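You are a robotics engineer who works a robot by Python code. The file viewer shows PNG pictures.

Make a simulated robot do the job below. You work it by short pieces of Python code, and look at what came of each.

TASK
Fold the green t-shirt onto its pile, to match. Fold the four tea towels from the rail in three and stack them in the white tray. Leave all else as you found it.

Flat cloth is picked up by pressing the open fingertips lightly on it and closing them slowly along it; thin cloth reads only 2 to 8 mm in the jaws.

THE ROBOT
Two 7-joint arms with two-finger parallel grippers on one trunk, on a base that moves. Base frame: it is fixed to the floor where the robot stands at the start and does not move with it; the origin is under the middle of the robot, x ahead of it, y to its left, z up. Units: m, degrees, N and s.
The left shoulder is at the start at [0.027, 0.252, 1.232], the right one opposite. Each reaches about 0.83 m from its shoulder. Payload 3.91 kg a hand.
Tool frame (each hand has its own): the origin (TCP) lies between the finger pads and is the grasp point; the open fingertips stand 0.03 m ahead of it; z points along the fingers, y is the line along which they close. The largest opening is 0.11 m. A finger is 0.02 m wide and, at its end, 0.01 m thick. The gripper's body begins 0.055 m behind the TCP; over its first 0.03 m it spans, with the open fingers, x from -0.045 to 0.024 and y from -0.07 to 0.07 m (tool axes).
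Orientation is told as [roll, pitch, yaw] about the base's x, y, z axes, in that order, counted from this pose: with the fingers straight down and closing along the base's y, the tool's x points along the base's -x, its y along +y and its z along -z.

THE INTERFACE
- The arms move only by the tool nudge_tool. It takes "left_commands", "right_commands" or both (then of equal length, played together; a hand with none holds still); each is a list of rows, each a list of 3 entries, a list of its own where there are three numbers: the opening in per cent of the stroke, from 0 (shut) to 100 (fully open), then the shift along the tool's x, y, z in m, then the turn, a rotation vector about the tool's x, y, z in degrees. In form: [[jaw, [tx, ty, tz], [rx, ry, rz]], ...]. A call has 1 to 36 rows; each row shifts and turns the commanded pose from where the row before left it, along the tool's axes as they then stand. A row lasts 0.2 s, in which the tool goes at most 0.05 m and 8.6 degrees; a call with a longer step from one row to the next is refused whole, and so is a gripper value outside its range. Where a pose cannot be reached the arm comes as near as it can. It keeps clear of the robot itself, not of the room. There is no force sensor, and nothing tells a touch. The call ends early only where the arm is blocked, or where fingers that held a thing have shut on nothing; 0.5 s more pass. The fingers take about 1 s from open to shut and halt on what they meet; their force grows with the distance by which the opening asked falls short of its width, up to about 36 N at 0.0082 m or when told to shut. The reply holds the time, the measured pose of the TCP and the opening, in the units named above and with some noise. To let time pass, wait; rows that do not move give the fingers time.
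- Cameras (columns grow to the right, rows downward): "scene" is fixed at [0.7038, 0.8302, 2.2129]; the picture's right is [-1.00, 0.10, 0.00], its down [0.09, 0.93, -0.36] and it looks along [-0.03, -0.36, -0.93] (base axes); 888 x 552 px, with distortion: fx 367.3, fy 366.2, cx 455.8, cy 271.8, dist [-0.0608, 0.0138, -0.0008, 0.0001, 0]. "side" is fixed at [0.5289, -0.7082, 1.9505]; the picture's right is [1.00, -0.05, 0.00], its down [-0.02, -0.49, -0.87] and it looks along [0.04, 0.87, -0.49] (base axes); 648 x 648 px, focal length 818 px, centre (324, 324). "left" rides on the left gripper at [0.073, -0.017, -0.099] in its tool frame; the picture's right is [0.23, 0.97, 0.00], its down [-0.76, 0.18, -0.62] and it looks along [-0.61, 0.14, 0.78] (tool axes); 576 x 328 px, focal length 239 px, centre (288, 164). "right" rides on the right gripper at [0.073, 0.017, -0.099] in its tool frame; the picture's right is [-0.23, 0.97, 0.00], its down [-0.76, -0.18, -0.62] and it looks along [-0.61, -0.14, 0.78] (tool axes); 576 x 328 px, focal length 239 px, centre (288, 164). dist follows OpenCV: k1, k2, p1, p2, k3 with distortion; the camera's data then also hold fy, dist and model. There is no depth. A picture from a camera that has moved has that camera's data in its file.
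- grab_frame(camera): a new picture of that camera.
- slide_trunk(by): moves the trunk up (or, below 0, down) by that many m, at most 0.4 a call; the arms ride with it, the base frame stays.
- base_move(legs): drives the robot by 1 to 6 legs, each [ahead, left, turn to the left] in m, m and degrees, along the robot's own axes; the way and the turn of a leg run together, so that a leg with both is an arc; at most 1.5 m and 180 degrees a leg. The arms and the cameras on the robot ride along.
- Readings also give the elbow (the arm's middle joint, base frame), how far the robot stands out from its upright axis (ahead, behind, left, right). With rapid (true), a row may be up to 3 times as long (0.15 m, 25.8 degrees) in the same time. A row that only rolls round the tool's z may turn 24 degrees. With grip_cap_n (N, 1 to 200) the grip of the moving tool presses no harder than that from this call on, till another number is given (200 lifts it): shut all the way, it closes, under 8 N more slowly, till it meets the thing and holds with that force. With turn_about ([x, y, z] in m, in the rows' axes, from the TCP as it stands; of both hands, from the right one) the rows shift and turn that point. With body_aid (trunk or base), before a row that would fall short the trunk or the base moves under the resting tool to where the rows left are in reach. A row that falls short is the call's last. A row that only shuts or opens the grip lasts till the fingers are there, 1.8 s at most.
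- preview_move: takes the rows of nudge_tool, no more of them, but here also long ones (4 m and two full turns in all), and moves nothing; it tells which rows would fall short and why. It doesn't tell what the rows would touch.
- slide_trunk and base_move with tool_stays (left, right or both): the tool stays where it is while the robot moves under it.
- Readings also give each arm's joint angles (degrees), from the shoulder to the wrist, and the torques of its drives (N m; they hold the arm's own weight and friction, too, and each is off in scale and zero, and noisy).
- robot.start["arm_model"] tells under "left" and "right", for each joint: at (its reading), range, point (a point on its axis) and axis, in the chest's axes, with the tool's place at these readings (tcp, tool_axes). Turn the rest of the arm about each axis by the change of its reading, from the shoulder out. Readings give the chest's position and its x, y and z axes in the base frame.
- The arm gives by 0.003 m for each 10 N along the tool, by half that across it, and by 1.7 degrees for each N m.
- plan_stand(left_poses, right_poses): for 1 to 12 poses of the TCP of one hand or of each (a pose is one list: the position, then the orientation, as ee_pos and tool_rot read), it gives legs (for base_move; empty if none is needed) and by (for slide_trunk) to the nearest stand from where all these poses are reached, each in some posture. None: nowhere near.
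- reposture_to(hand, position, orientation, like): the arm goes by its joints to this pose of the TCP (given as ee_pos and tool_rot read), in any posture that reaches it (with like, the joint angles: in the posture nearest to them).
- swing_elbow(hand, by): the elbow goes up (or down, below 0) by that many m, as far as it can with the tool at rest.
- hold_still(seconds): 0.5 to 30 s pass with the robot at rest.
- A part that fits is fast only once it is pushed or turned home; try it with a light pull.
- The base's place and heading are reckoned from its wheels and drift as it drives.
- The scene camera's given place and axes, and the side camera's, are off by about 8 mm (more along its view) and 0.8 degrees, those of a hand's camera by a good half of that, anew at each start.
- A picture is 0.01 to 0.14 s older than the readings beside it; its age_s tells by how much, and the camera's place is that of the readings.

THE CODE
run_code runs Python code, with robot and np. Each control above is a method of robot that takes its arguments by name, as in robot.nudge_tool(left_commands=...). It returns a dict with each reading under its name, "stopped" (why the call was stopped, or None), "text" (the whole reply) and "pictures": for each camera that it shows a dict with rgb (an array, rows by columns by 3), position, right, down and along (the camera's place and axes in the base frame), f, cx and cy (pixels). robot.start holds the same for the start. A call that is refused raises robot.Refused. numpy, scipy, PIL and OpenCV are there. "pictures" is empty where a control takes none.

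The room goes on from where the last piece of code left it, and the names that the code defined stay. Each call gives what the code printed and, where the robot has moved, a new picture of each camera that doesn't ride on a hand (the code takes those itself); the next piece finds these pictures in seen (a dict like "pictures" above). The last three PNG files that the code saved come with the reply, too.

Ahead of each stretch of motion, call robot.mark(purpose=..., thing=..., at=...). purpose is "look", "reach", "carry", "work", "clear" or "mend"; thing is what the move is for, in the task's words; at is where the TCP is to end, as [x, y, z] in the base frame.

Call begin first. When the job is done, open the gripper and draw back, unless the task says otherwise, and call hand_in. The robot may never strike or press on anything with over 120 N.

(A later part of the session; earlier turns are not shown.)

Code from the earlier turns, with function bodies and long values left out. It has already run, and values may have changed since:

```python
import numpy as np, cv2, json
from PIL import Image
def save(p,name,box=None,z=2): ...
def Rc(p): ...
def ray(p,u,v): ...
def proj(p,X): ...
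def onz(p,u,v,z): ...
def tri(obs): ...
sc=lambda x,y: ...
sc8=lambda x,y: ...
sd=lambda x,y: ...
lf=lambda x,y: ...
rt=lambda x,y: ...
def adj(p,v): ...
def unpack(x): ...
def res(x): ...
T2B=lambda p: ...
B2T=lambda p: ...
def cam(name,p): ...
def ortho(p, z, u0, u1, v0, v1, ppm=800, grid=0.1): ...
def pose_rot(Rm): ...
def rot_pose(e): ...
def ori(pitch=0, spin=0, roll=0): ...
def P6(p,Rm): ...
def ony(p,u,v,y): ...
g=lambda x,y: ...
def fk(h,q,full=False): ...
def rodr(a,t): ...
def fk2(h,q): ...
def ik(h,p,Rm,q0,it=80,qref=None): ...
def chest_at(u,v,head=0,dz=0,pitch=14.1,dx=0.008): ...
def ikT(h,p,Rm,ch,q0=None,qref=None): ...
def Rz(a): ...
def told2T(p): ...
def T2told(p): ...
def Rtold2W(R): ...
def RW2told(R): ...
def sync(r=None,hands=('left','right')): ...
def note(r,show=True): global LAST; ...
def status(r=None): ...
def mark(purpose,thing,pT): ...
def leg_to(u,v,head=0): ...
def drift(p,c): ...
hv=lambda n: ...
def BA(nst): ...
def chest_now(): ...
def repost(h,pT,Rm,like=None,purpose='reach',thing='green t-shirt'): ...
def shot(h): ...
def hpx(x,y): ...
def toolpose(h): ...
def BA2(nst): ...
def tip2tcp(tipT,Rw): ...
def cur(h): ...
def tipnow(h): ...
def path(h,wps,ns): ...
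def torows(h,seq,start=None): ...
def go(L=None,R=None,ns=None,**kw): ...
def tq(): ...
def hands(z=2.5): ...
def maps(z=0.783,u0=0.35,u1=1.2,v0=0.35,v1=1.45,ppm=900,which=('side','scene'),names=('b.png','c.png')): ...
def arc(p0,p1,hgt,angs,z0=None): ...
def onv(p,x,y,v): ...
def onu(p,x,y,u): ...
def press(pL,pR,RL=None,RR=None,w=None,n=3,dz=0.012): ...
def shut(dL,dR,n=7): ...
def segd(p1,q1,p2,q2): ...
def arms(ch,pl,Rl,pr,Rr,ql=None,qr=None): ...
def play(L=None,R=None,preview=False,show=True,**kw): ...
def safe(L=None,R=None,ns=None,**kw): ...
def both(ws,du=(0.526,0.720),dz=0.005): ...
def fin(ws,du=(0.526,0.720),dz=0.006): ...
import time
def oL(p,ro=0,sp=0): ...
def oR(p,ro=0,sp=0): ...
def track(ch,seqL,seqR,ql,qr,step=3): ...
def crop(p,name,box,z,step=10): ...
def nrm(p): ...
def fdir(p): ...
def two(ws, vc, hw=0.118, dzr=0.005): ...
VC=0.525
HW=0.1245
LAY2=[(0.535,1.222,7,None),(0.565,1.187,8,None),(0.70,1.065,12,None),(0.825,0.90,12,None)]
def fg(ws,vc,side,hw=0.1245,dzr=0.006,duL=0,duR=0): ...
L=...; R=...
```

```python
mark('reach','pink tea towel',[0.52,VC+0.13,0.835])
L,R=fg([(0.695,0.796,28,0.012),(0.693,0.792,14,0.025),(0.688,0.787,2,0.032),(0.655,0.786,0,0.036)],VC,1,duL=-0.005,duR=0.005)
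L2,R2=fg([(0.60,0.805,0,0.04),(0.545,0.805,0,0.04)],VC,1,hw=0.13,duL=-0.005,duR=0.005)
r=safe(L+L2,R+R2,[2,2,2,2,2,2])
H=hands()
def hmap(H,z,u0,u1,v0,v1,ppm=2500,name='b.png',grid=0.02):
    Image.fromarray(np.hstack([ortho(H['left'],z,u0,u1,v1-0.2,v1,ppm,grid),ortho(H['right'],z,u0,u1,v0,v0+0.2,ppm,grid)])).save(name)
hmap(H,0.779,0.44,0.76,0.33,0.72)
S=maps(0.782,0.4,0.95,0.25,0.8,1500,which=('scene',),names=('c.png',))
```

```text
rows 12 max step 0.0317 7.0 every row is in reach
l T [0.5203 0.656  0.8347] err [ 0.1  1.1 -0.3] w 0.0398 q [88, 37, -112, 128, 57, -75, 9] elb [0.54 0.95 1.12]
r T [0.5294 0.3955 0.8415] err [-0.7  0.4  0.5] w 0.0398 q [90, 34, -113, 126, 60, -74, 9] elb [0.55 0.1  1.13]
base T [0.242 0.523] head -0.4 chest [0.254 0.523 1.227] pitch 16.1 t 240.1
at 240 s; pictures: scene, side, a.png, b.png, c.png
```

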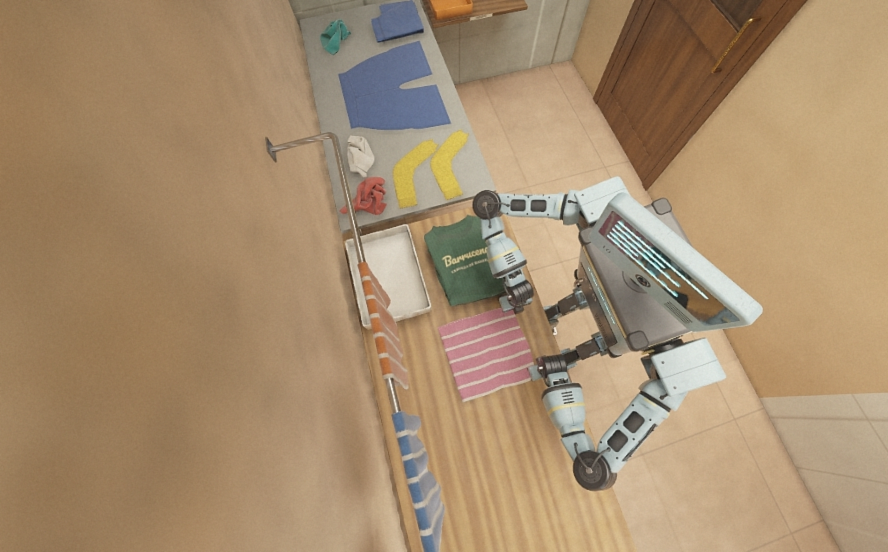

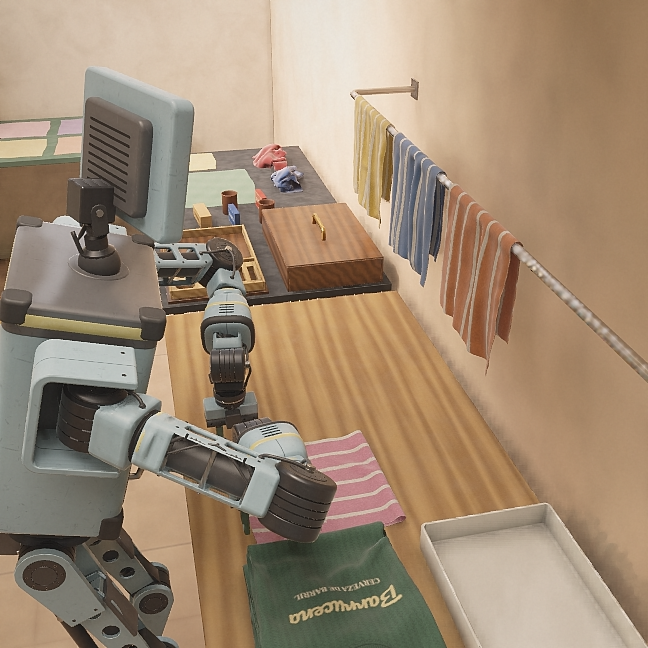

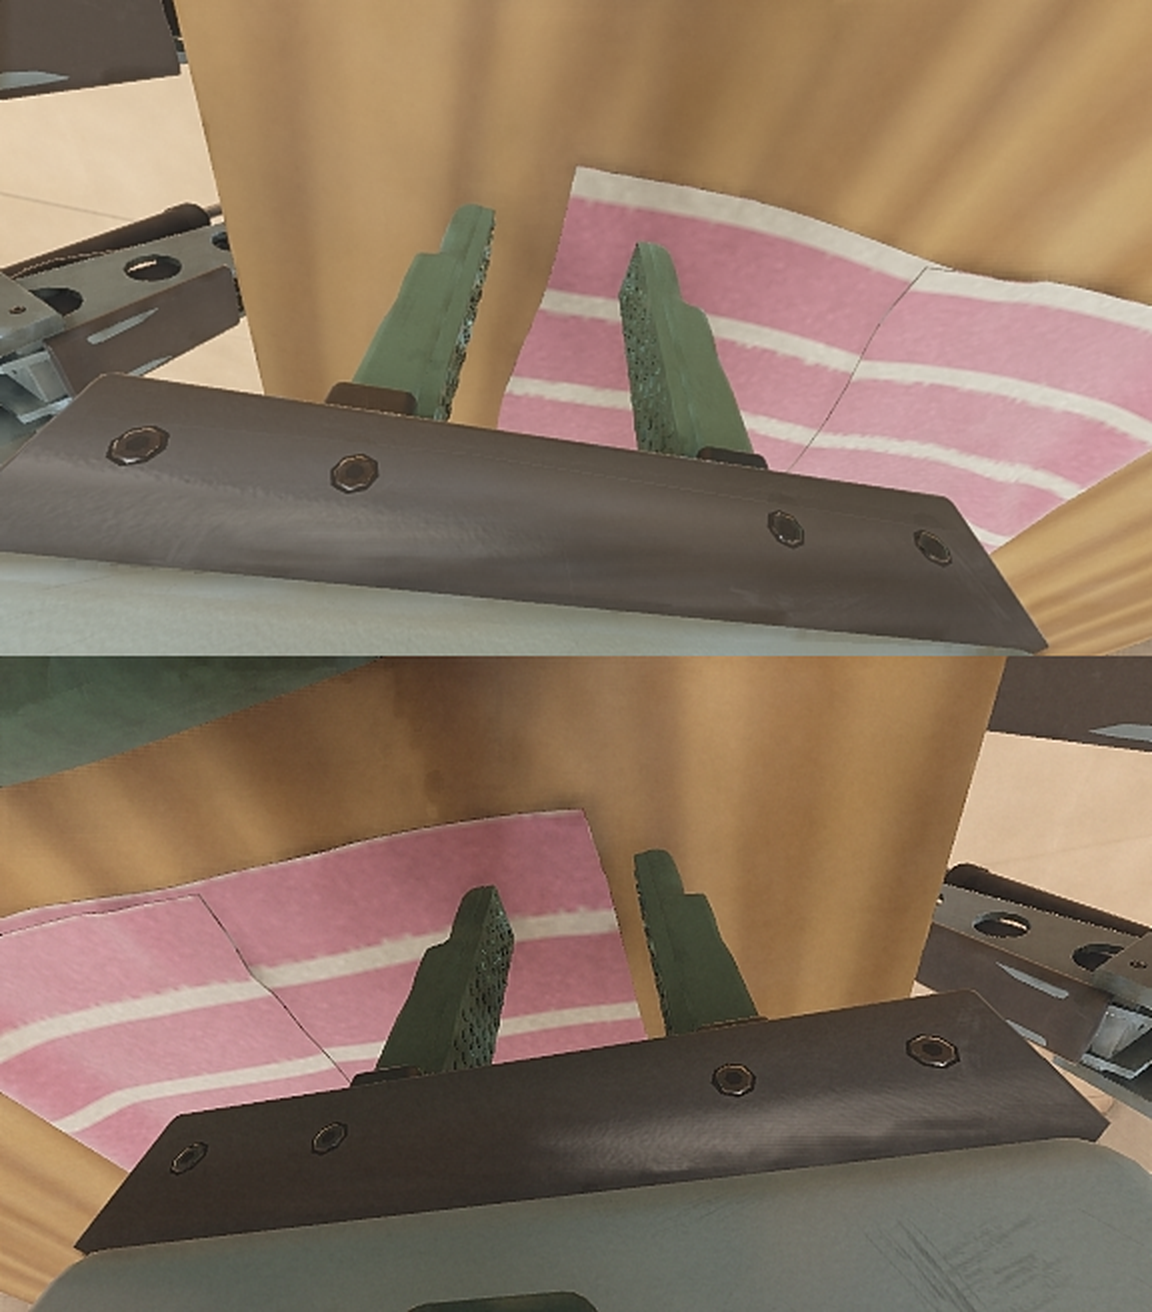

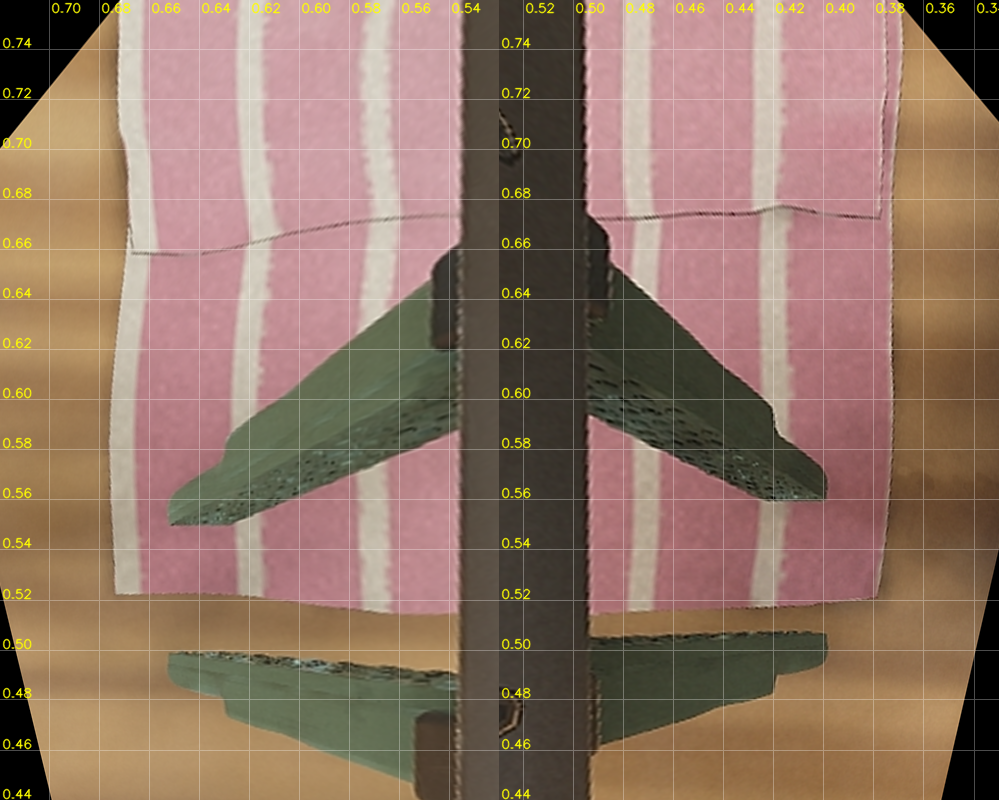

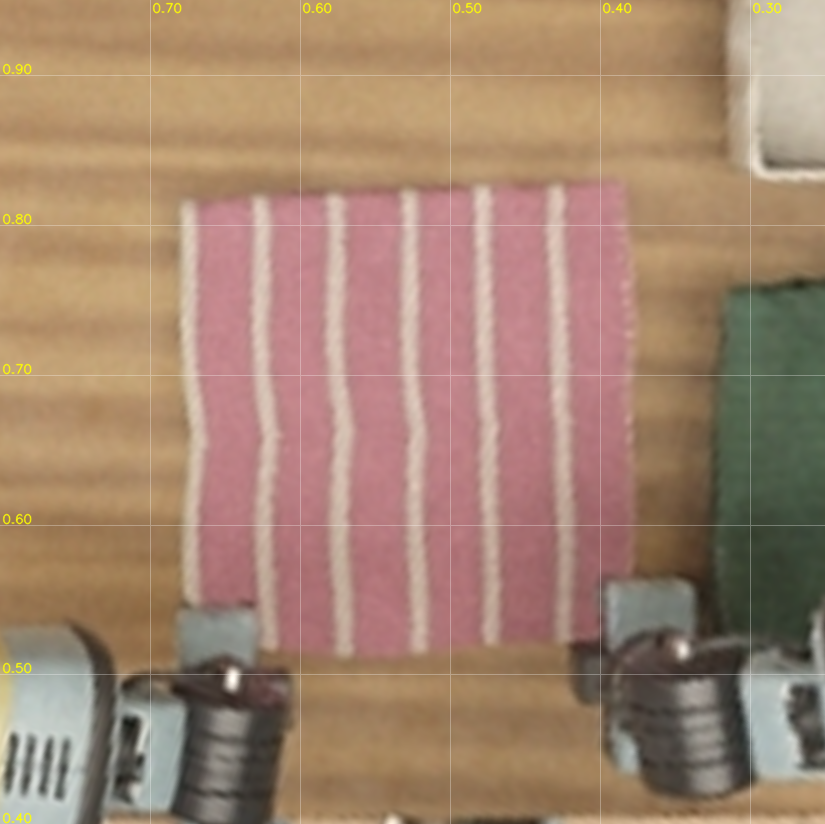

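```python
w=0.052
ez=press([0.522+0.018,0.658,0.7752],[0.519+0.018,0.393,0.7815],oL(1.5),oR(1.5),w,n=2)
H=hands()
```

```text
l T [0.5391 0.6585 0.8073] err [-0.2  0.5  2.1] w 0.0518 q [86, 36, -113, 122, 54, -72, 6] elb [0.54 0.95 1.11]
r T [0.5356 0.3936 0.8132] err [-0.7  0.5  1.7] w 0.0518 q [88, 34, -114, 122, 56, -71, 8] elb [0.54 0.11 1.12]
base T [0.242 0.523] head -0.4 chest [0.253 0.523 1.227] pitch 16.0 t 241.2
press mm {'left': np.float64(2.1), 'right': np.float64(1.7)}
at 241 s; pictures: scene, side, a.png
```

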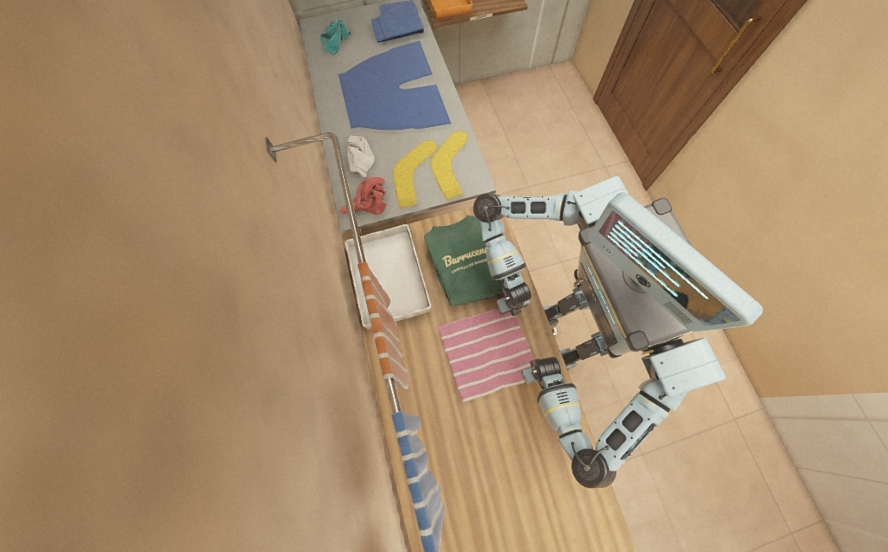

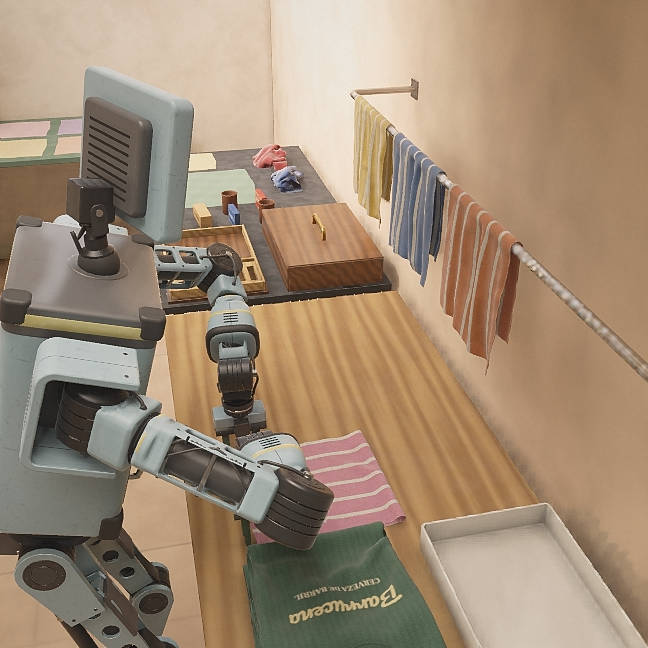

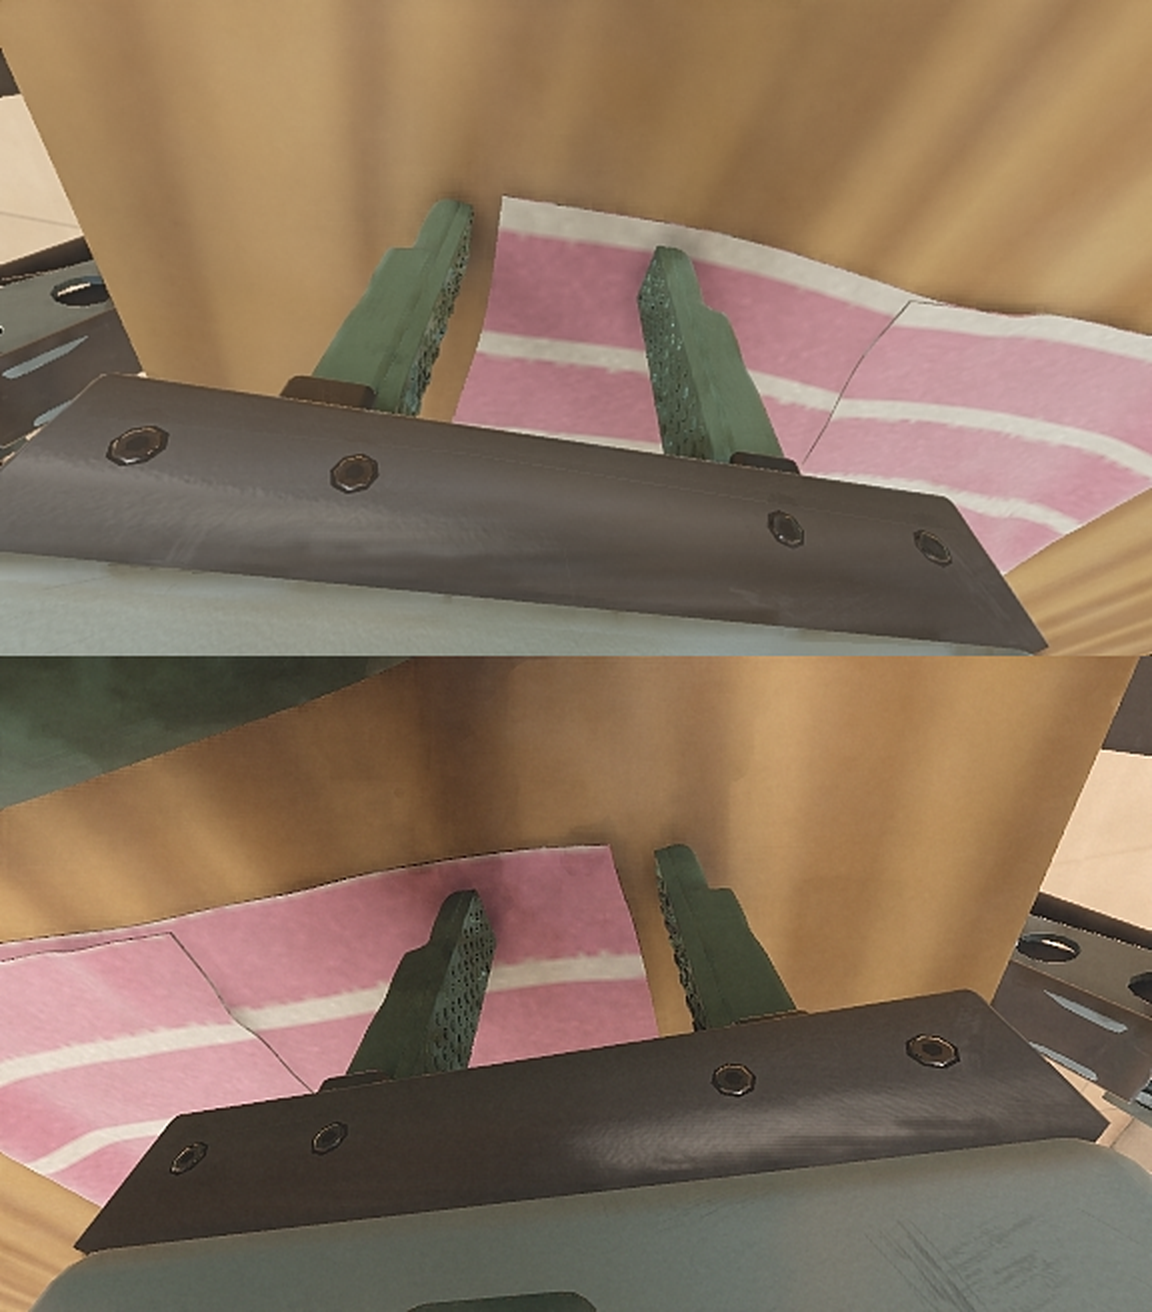

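```python
d=np.array([0.024,0,0.0003])
r=shut(d,d,n=7)
H=hands()
```

```text
l T [0.5622 0.6579 0.8079] err [-1.  -0.3  2.4] w 0.0086 q [87, 35, -113, 118, 57, -70, 3] elb [0.54 0.94 1.12]
r T [0.5588 0.3938 0.8137] err [-1.5  0.6  1.9] w 0.0026 q [89, 33, -114, 119, 59, -69, 4] elb [0.55 0.11 1.13]
base T [0.242 0.523] head -0.4 chest [0.253 0.522 1.228] pitch 15.9 t 247.9
at 248 s; pictures: scene, side, a.png
```

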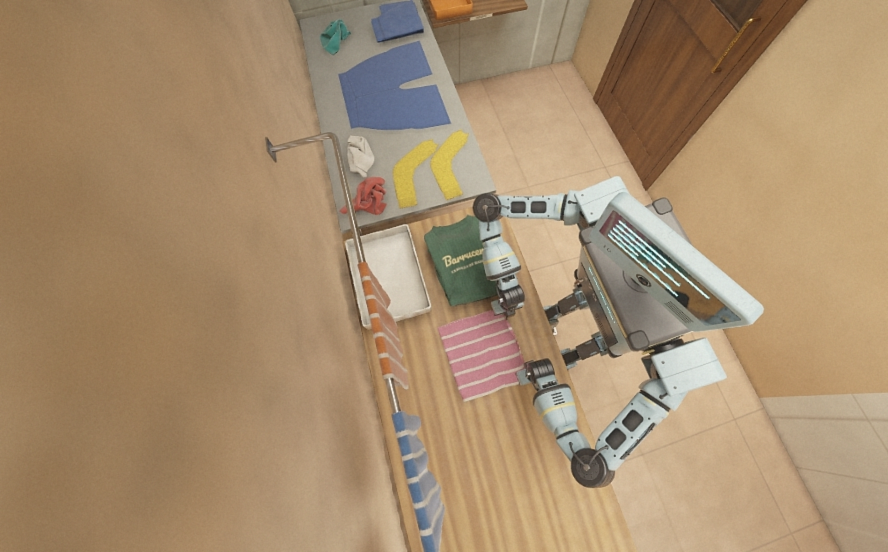

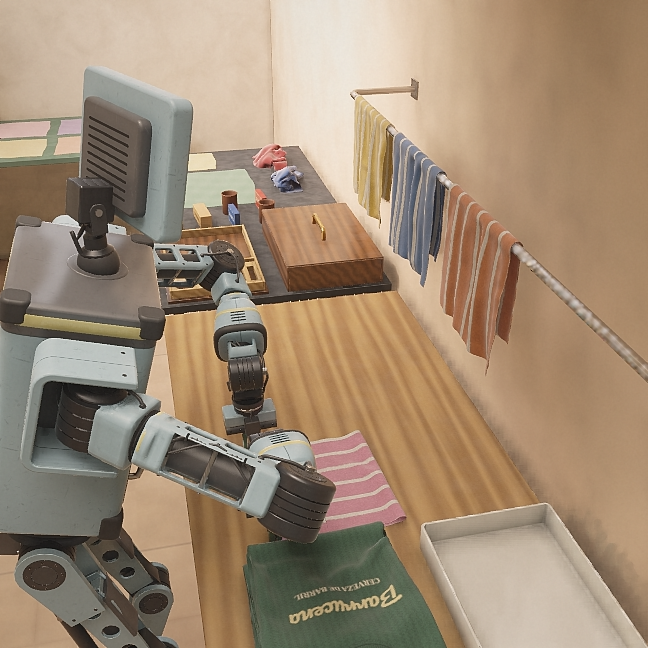

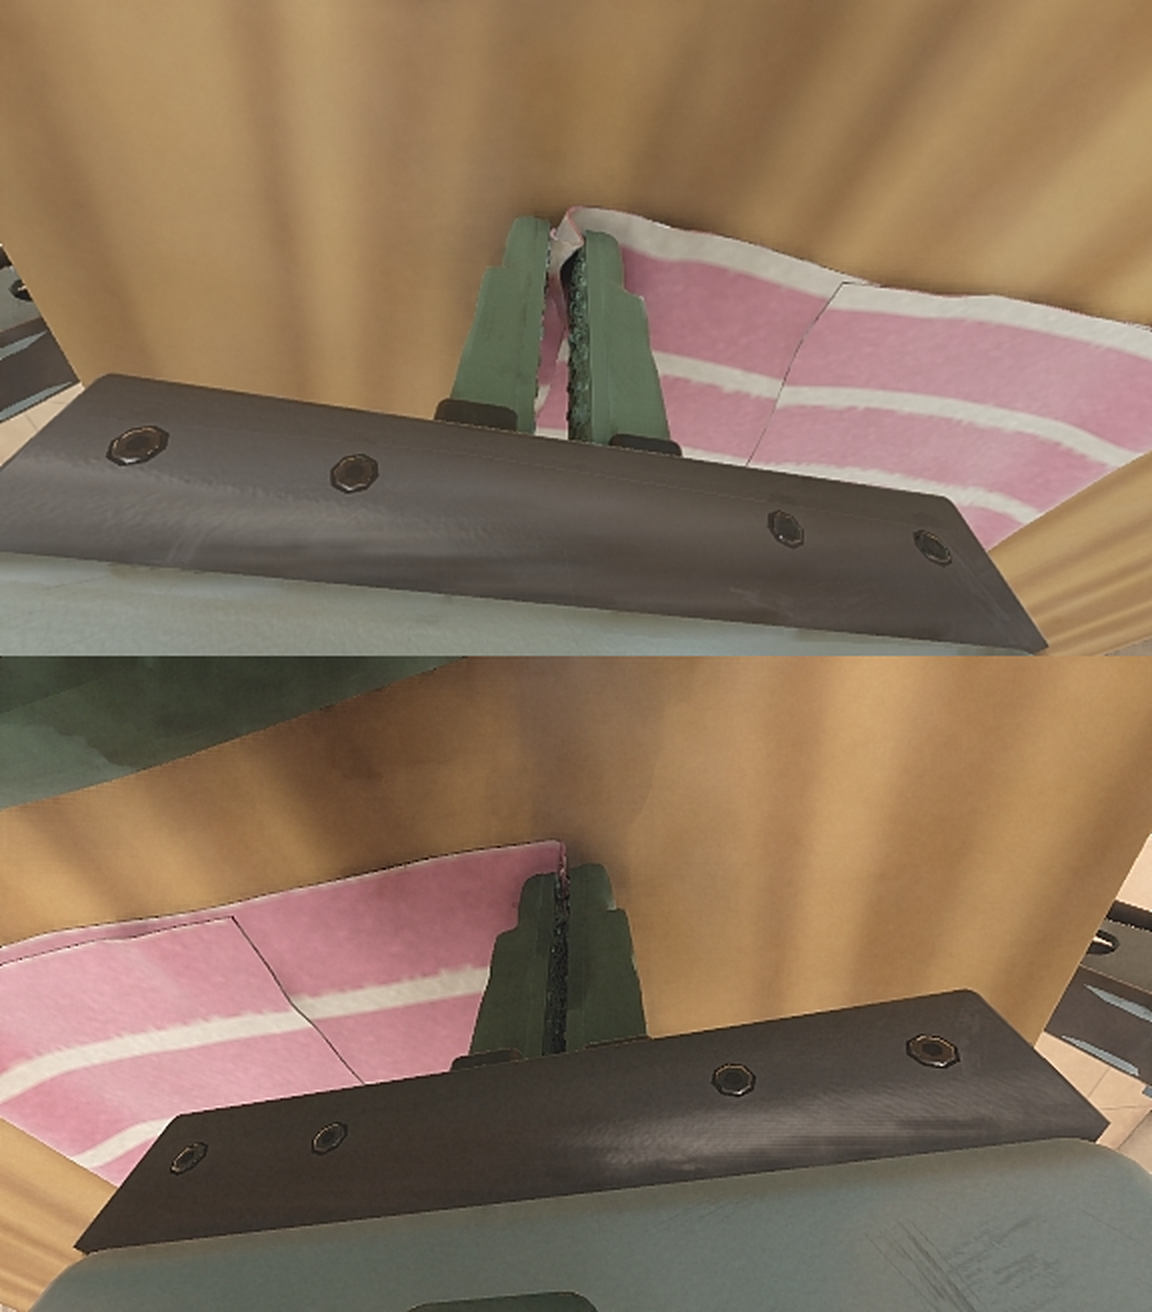

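```python
crop(H['left'],'a.png',(245,90,335,200),9)
crop(H['right'],'b.png',(240,80,330,190),9)
S=maps(0.782,0.45,0.9,0.3,0.75,2000,which=('scene',),names=('c.png',))
r=robot.grab_frame(camera='left'); print(r['left_gripper_width'],r['right_gripper_width'])
```

```text
Traceback (most recent call last):
  File "code99", line 4, in <module>
    r=robot.grab_frame(camera='left'); print(r['left_gripper_width'],r['right_gripper_width'])
                                             ~^^^^^^^^^^^^^^^^^^^^^^
KeyError: 'left_gripper_width'
at 248 s; pictures: a.png, b.png, c.png
```

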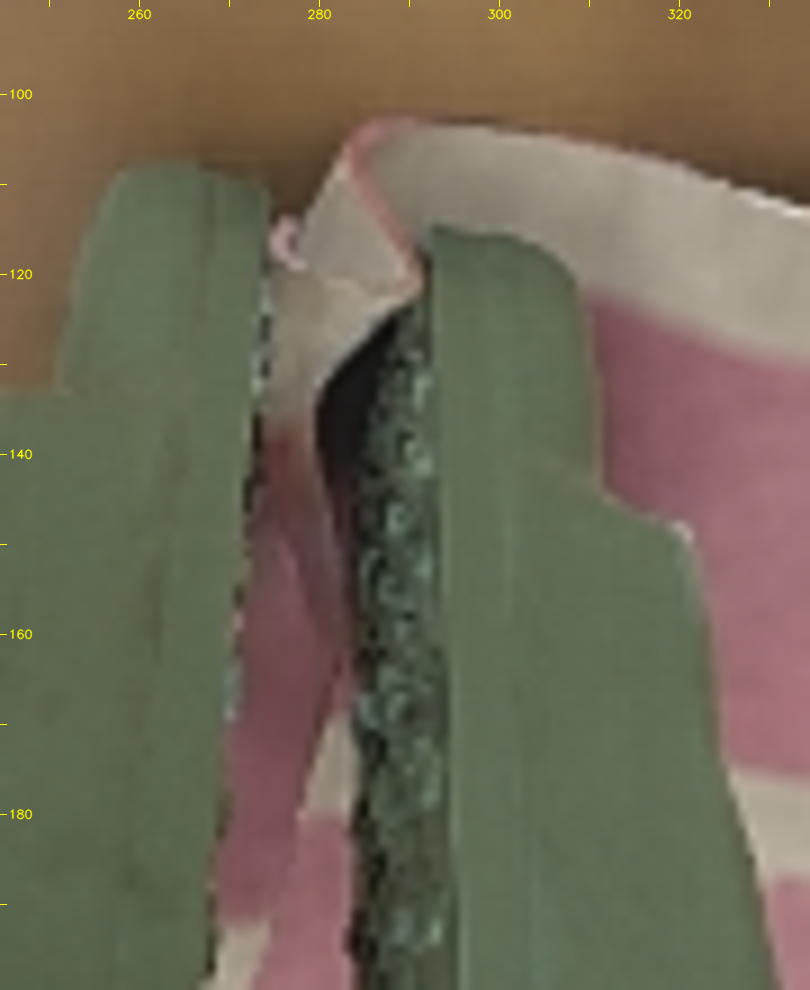

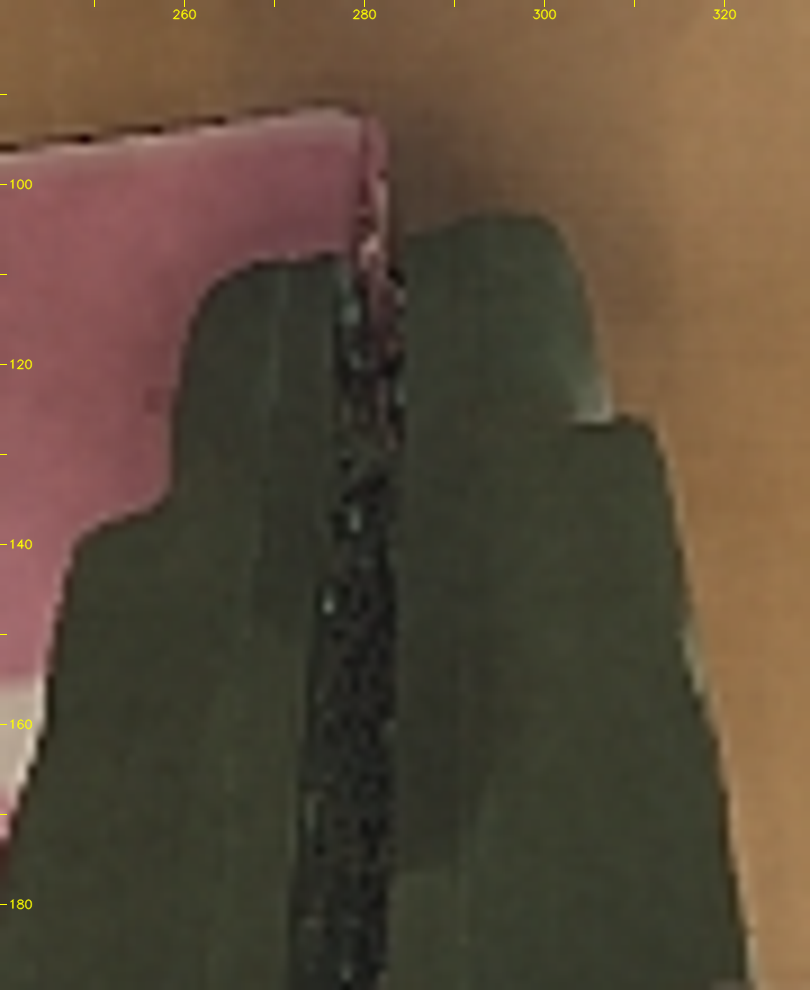

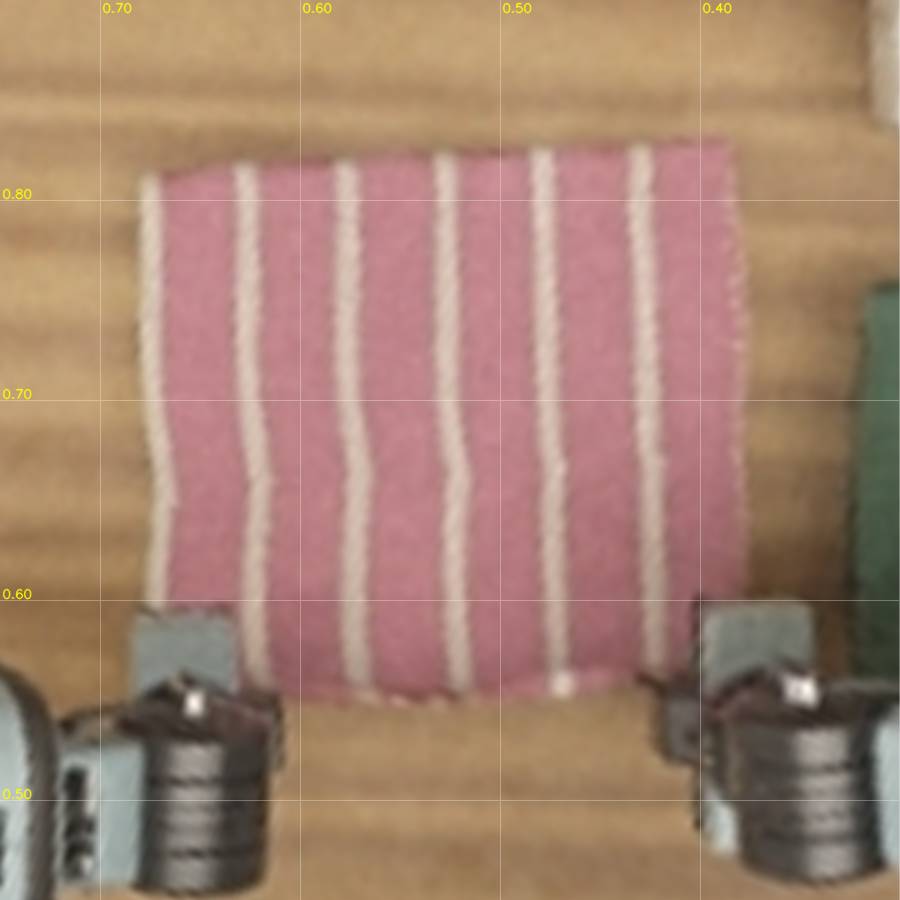

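```python
VC2=0.5255; HW2=0.1315
mark('work','pink tea towel',[0.765,0.657,0.82])
L,R=fg([(0.573,0.805,0,None),(0.63,0.84,-4,None),(0.70,0.835,-8,None),(0.745,0.808,-11,None),(0.764,0.792,-12,None)],VC2,1,hw=HW2,duL=-0.002,duR=0.003)
r=safe(L,R,[2,3,3,2,2])
H=hands()
S=maps(0.784,0.5,0.95,0.3,0.75,2000)
```

```text
rows 12 max step 0.0283 1.5 every row is in reach
l T [0.7676 0.6577 0.8212] err [-0.7  0.6 -0.1] w 0.0024 q [90, 17, -101, 60, 93, -77, -47] elb [0.59 0.84 1.12]
r T [0.7729 0.3943 0.8278] err [-0.4  0.2  0.5] w 0.0026 q [91, 14, -102, 57, 94, -77, -48] elb [0.59 0.22 1.13]
base T [0.242 0.523] head -0.4 chest [0.254 0.523 1.227] pitch 16.1 t 250.8
at 251 s; pictures: scene, side, a.png, b.png, c.png
```

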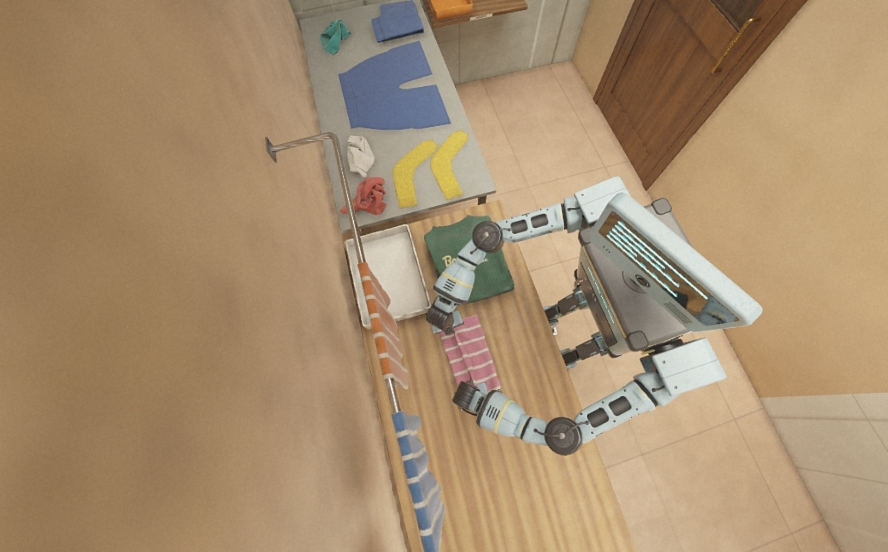

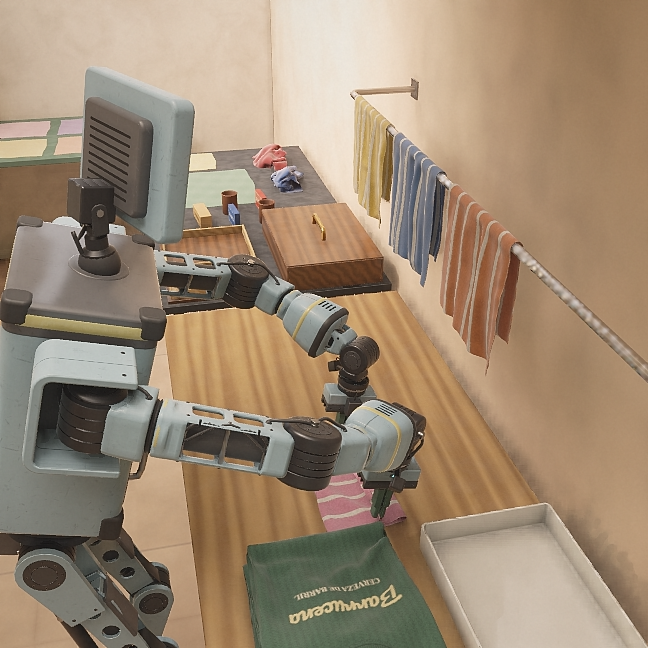

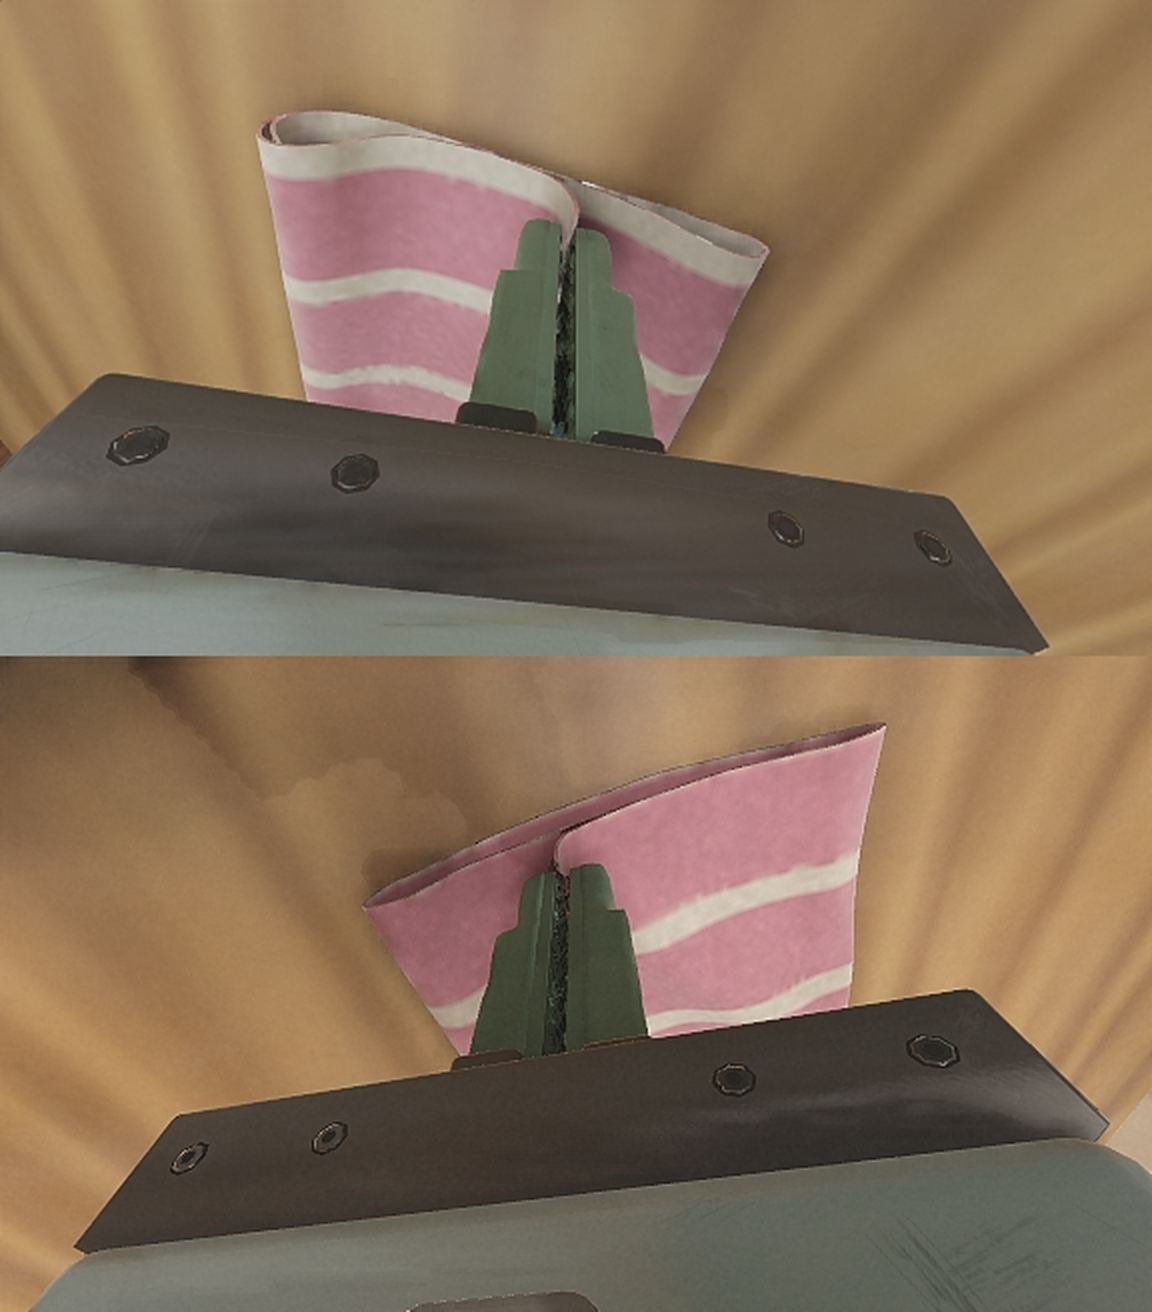

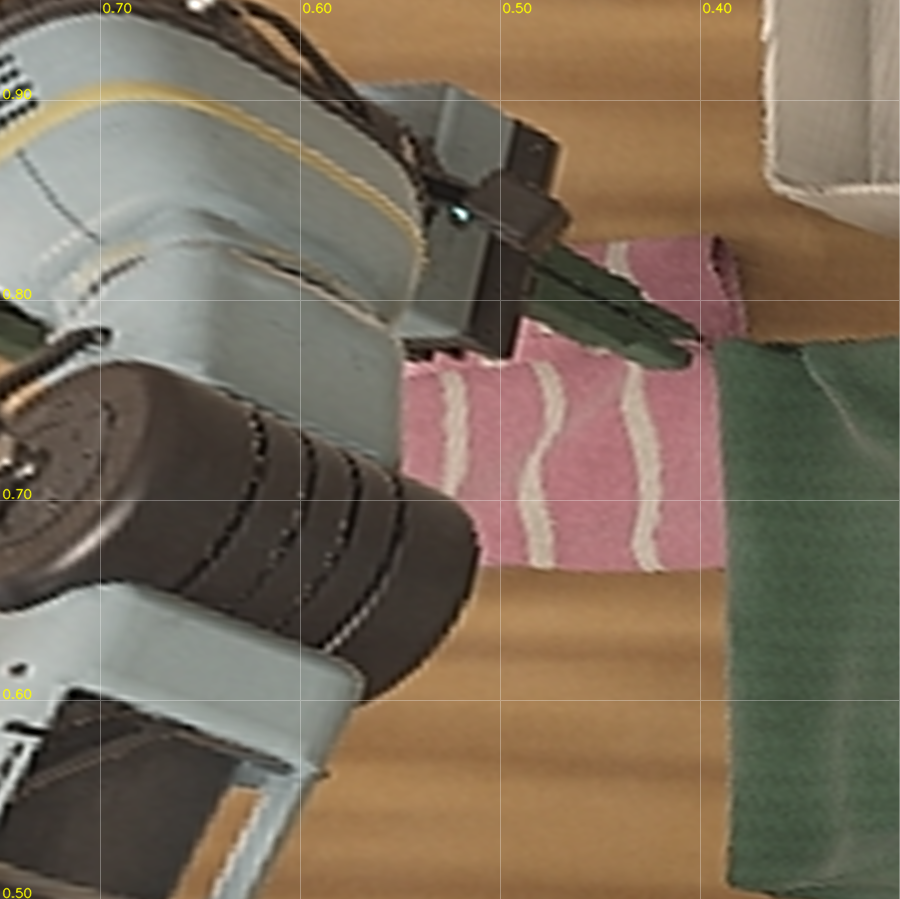

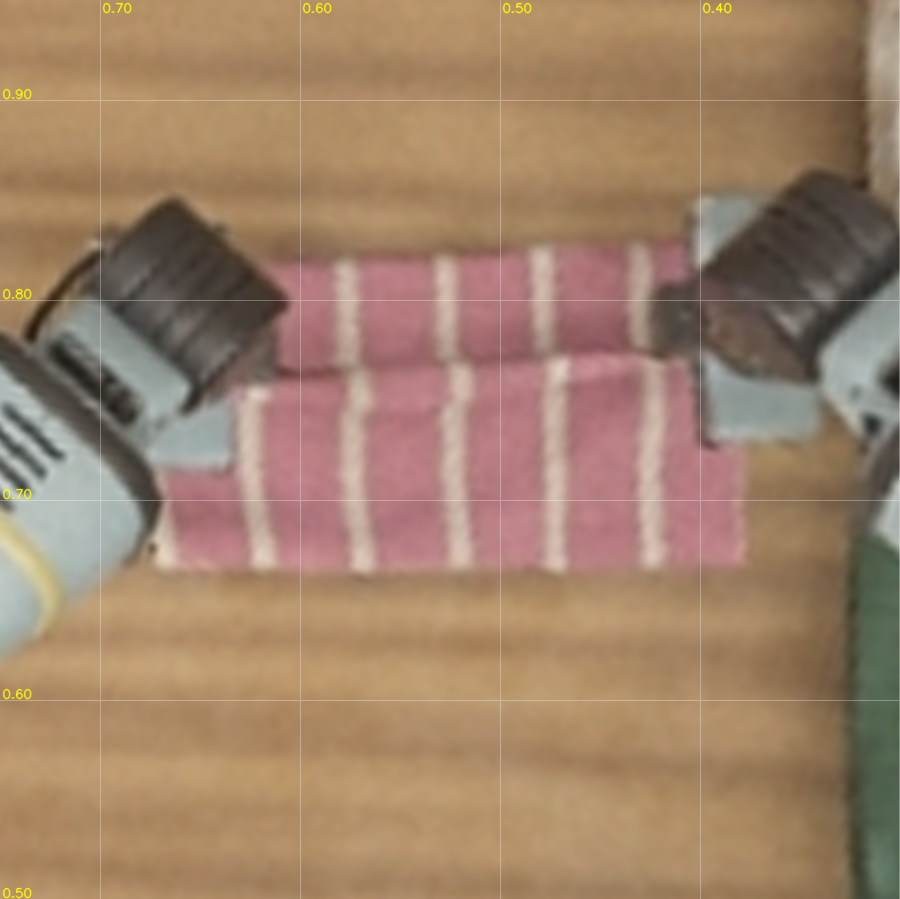

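```python
mark('work','pink tea towel',[0.82,0.657,0.835])
L,R=fg([(0.760,0.792,0,0.02),(0.758,0.788,8,0.045),(0.785,0.789,11,0.055),(0.812,0.796,13,0.055),(0.80,0.815,8,0.055)],VC2,-1,hw=HW2,duL=-0.003,duR=0.004)
r=safe(L,R,[2,2,2,2,2])
H=hands()
hmap(H,0.79,0.62,0.90,0.33,0.72)
S=maps(0.784,0.5,0.95,0.3,0.75,2000,which=('scene',),names=('c.png',))
```

```text
rows 10 max step 0.0169 6.0 every row is in reach
l T [0.8192 0.6577 0.8486] err [-1.   0.6  0.1] w 0.0547 q [94, 21, -104, 69, 79, -64, -36] elb [0.59 0.86 1.15]
r T [0.8265 0.3944 0.855 ] err [-0.7  0.3  0.5] w 0.0547 q [95, 17, -104, 65, 80, -65, -38] elb [0.59 0.2  1.15]
base T [0.242 0.523] head -0.4 chest [0.254 0.523 1.227] pitch 16.1 t 253.7
at 254 s; pictures: scene, side, a.png, b.png, c.png
```

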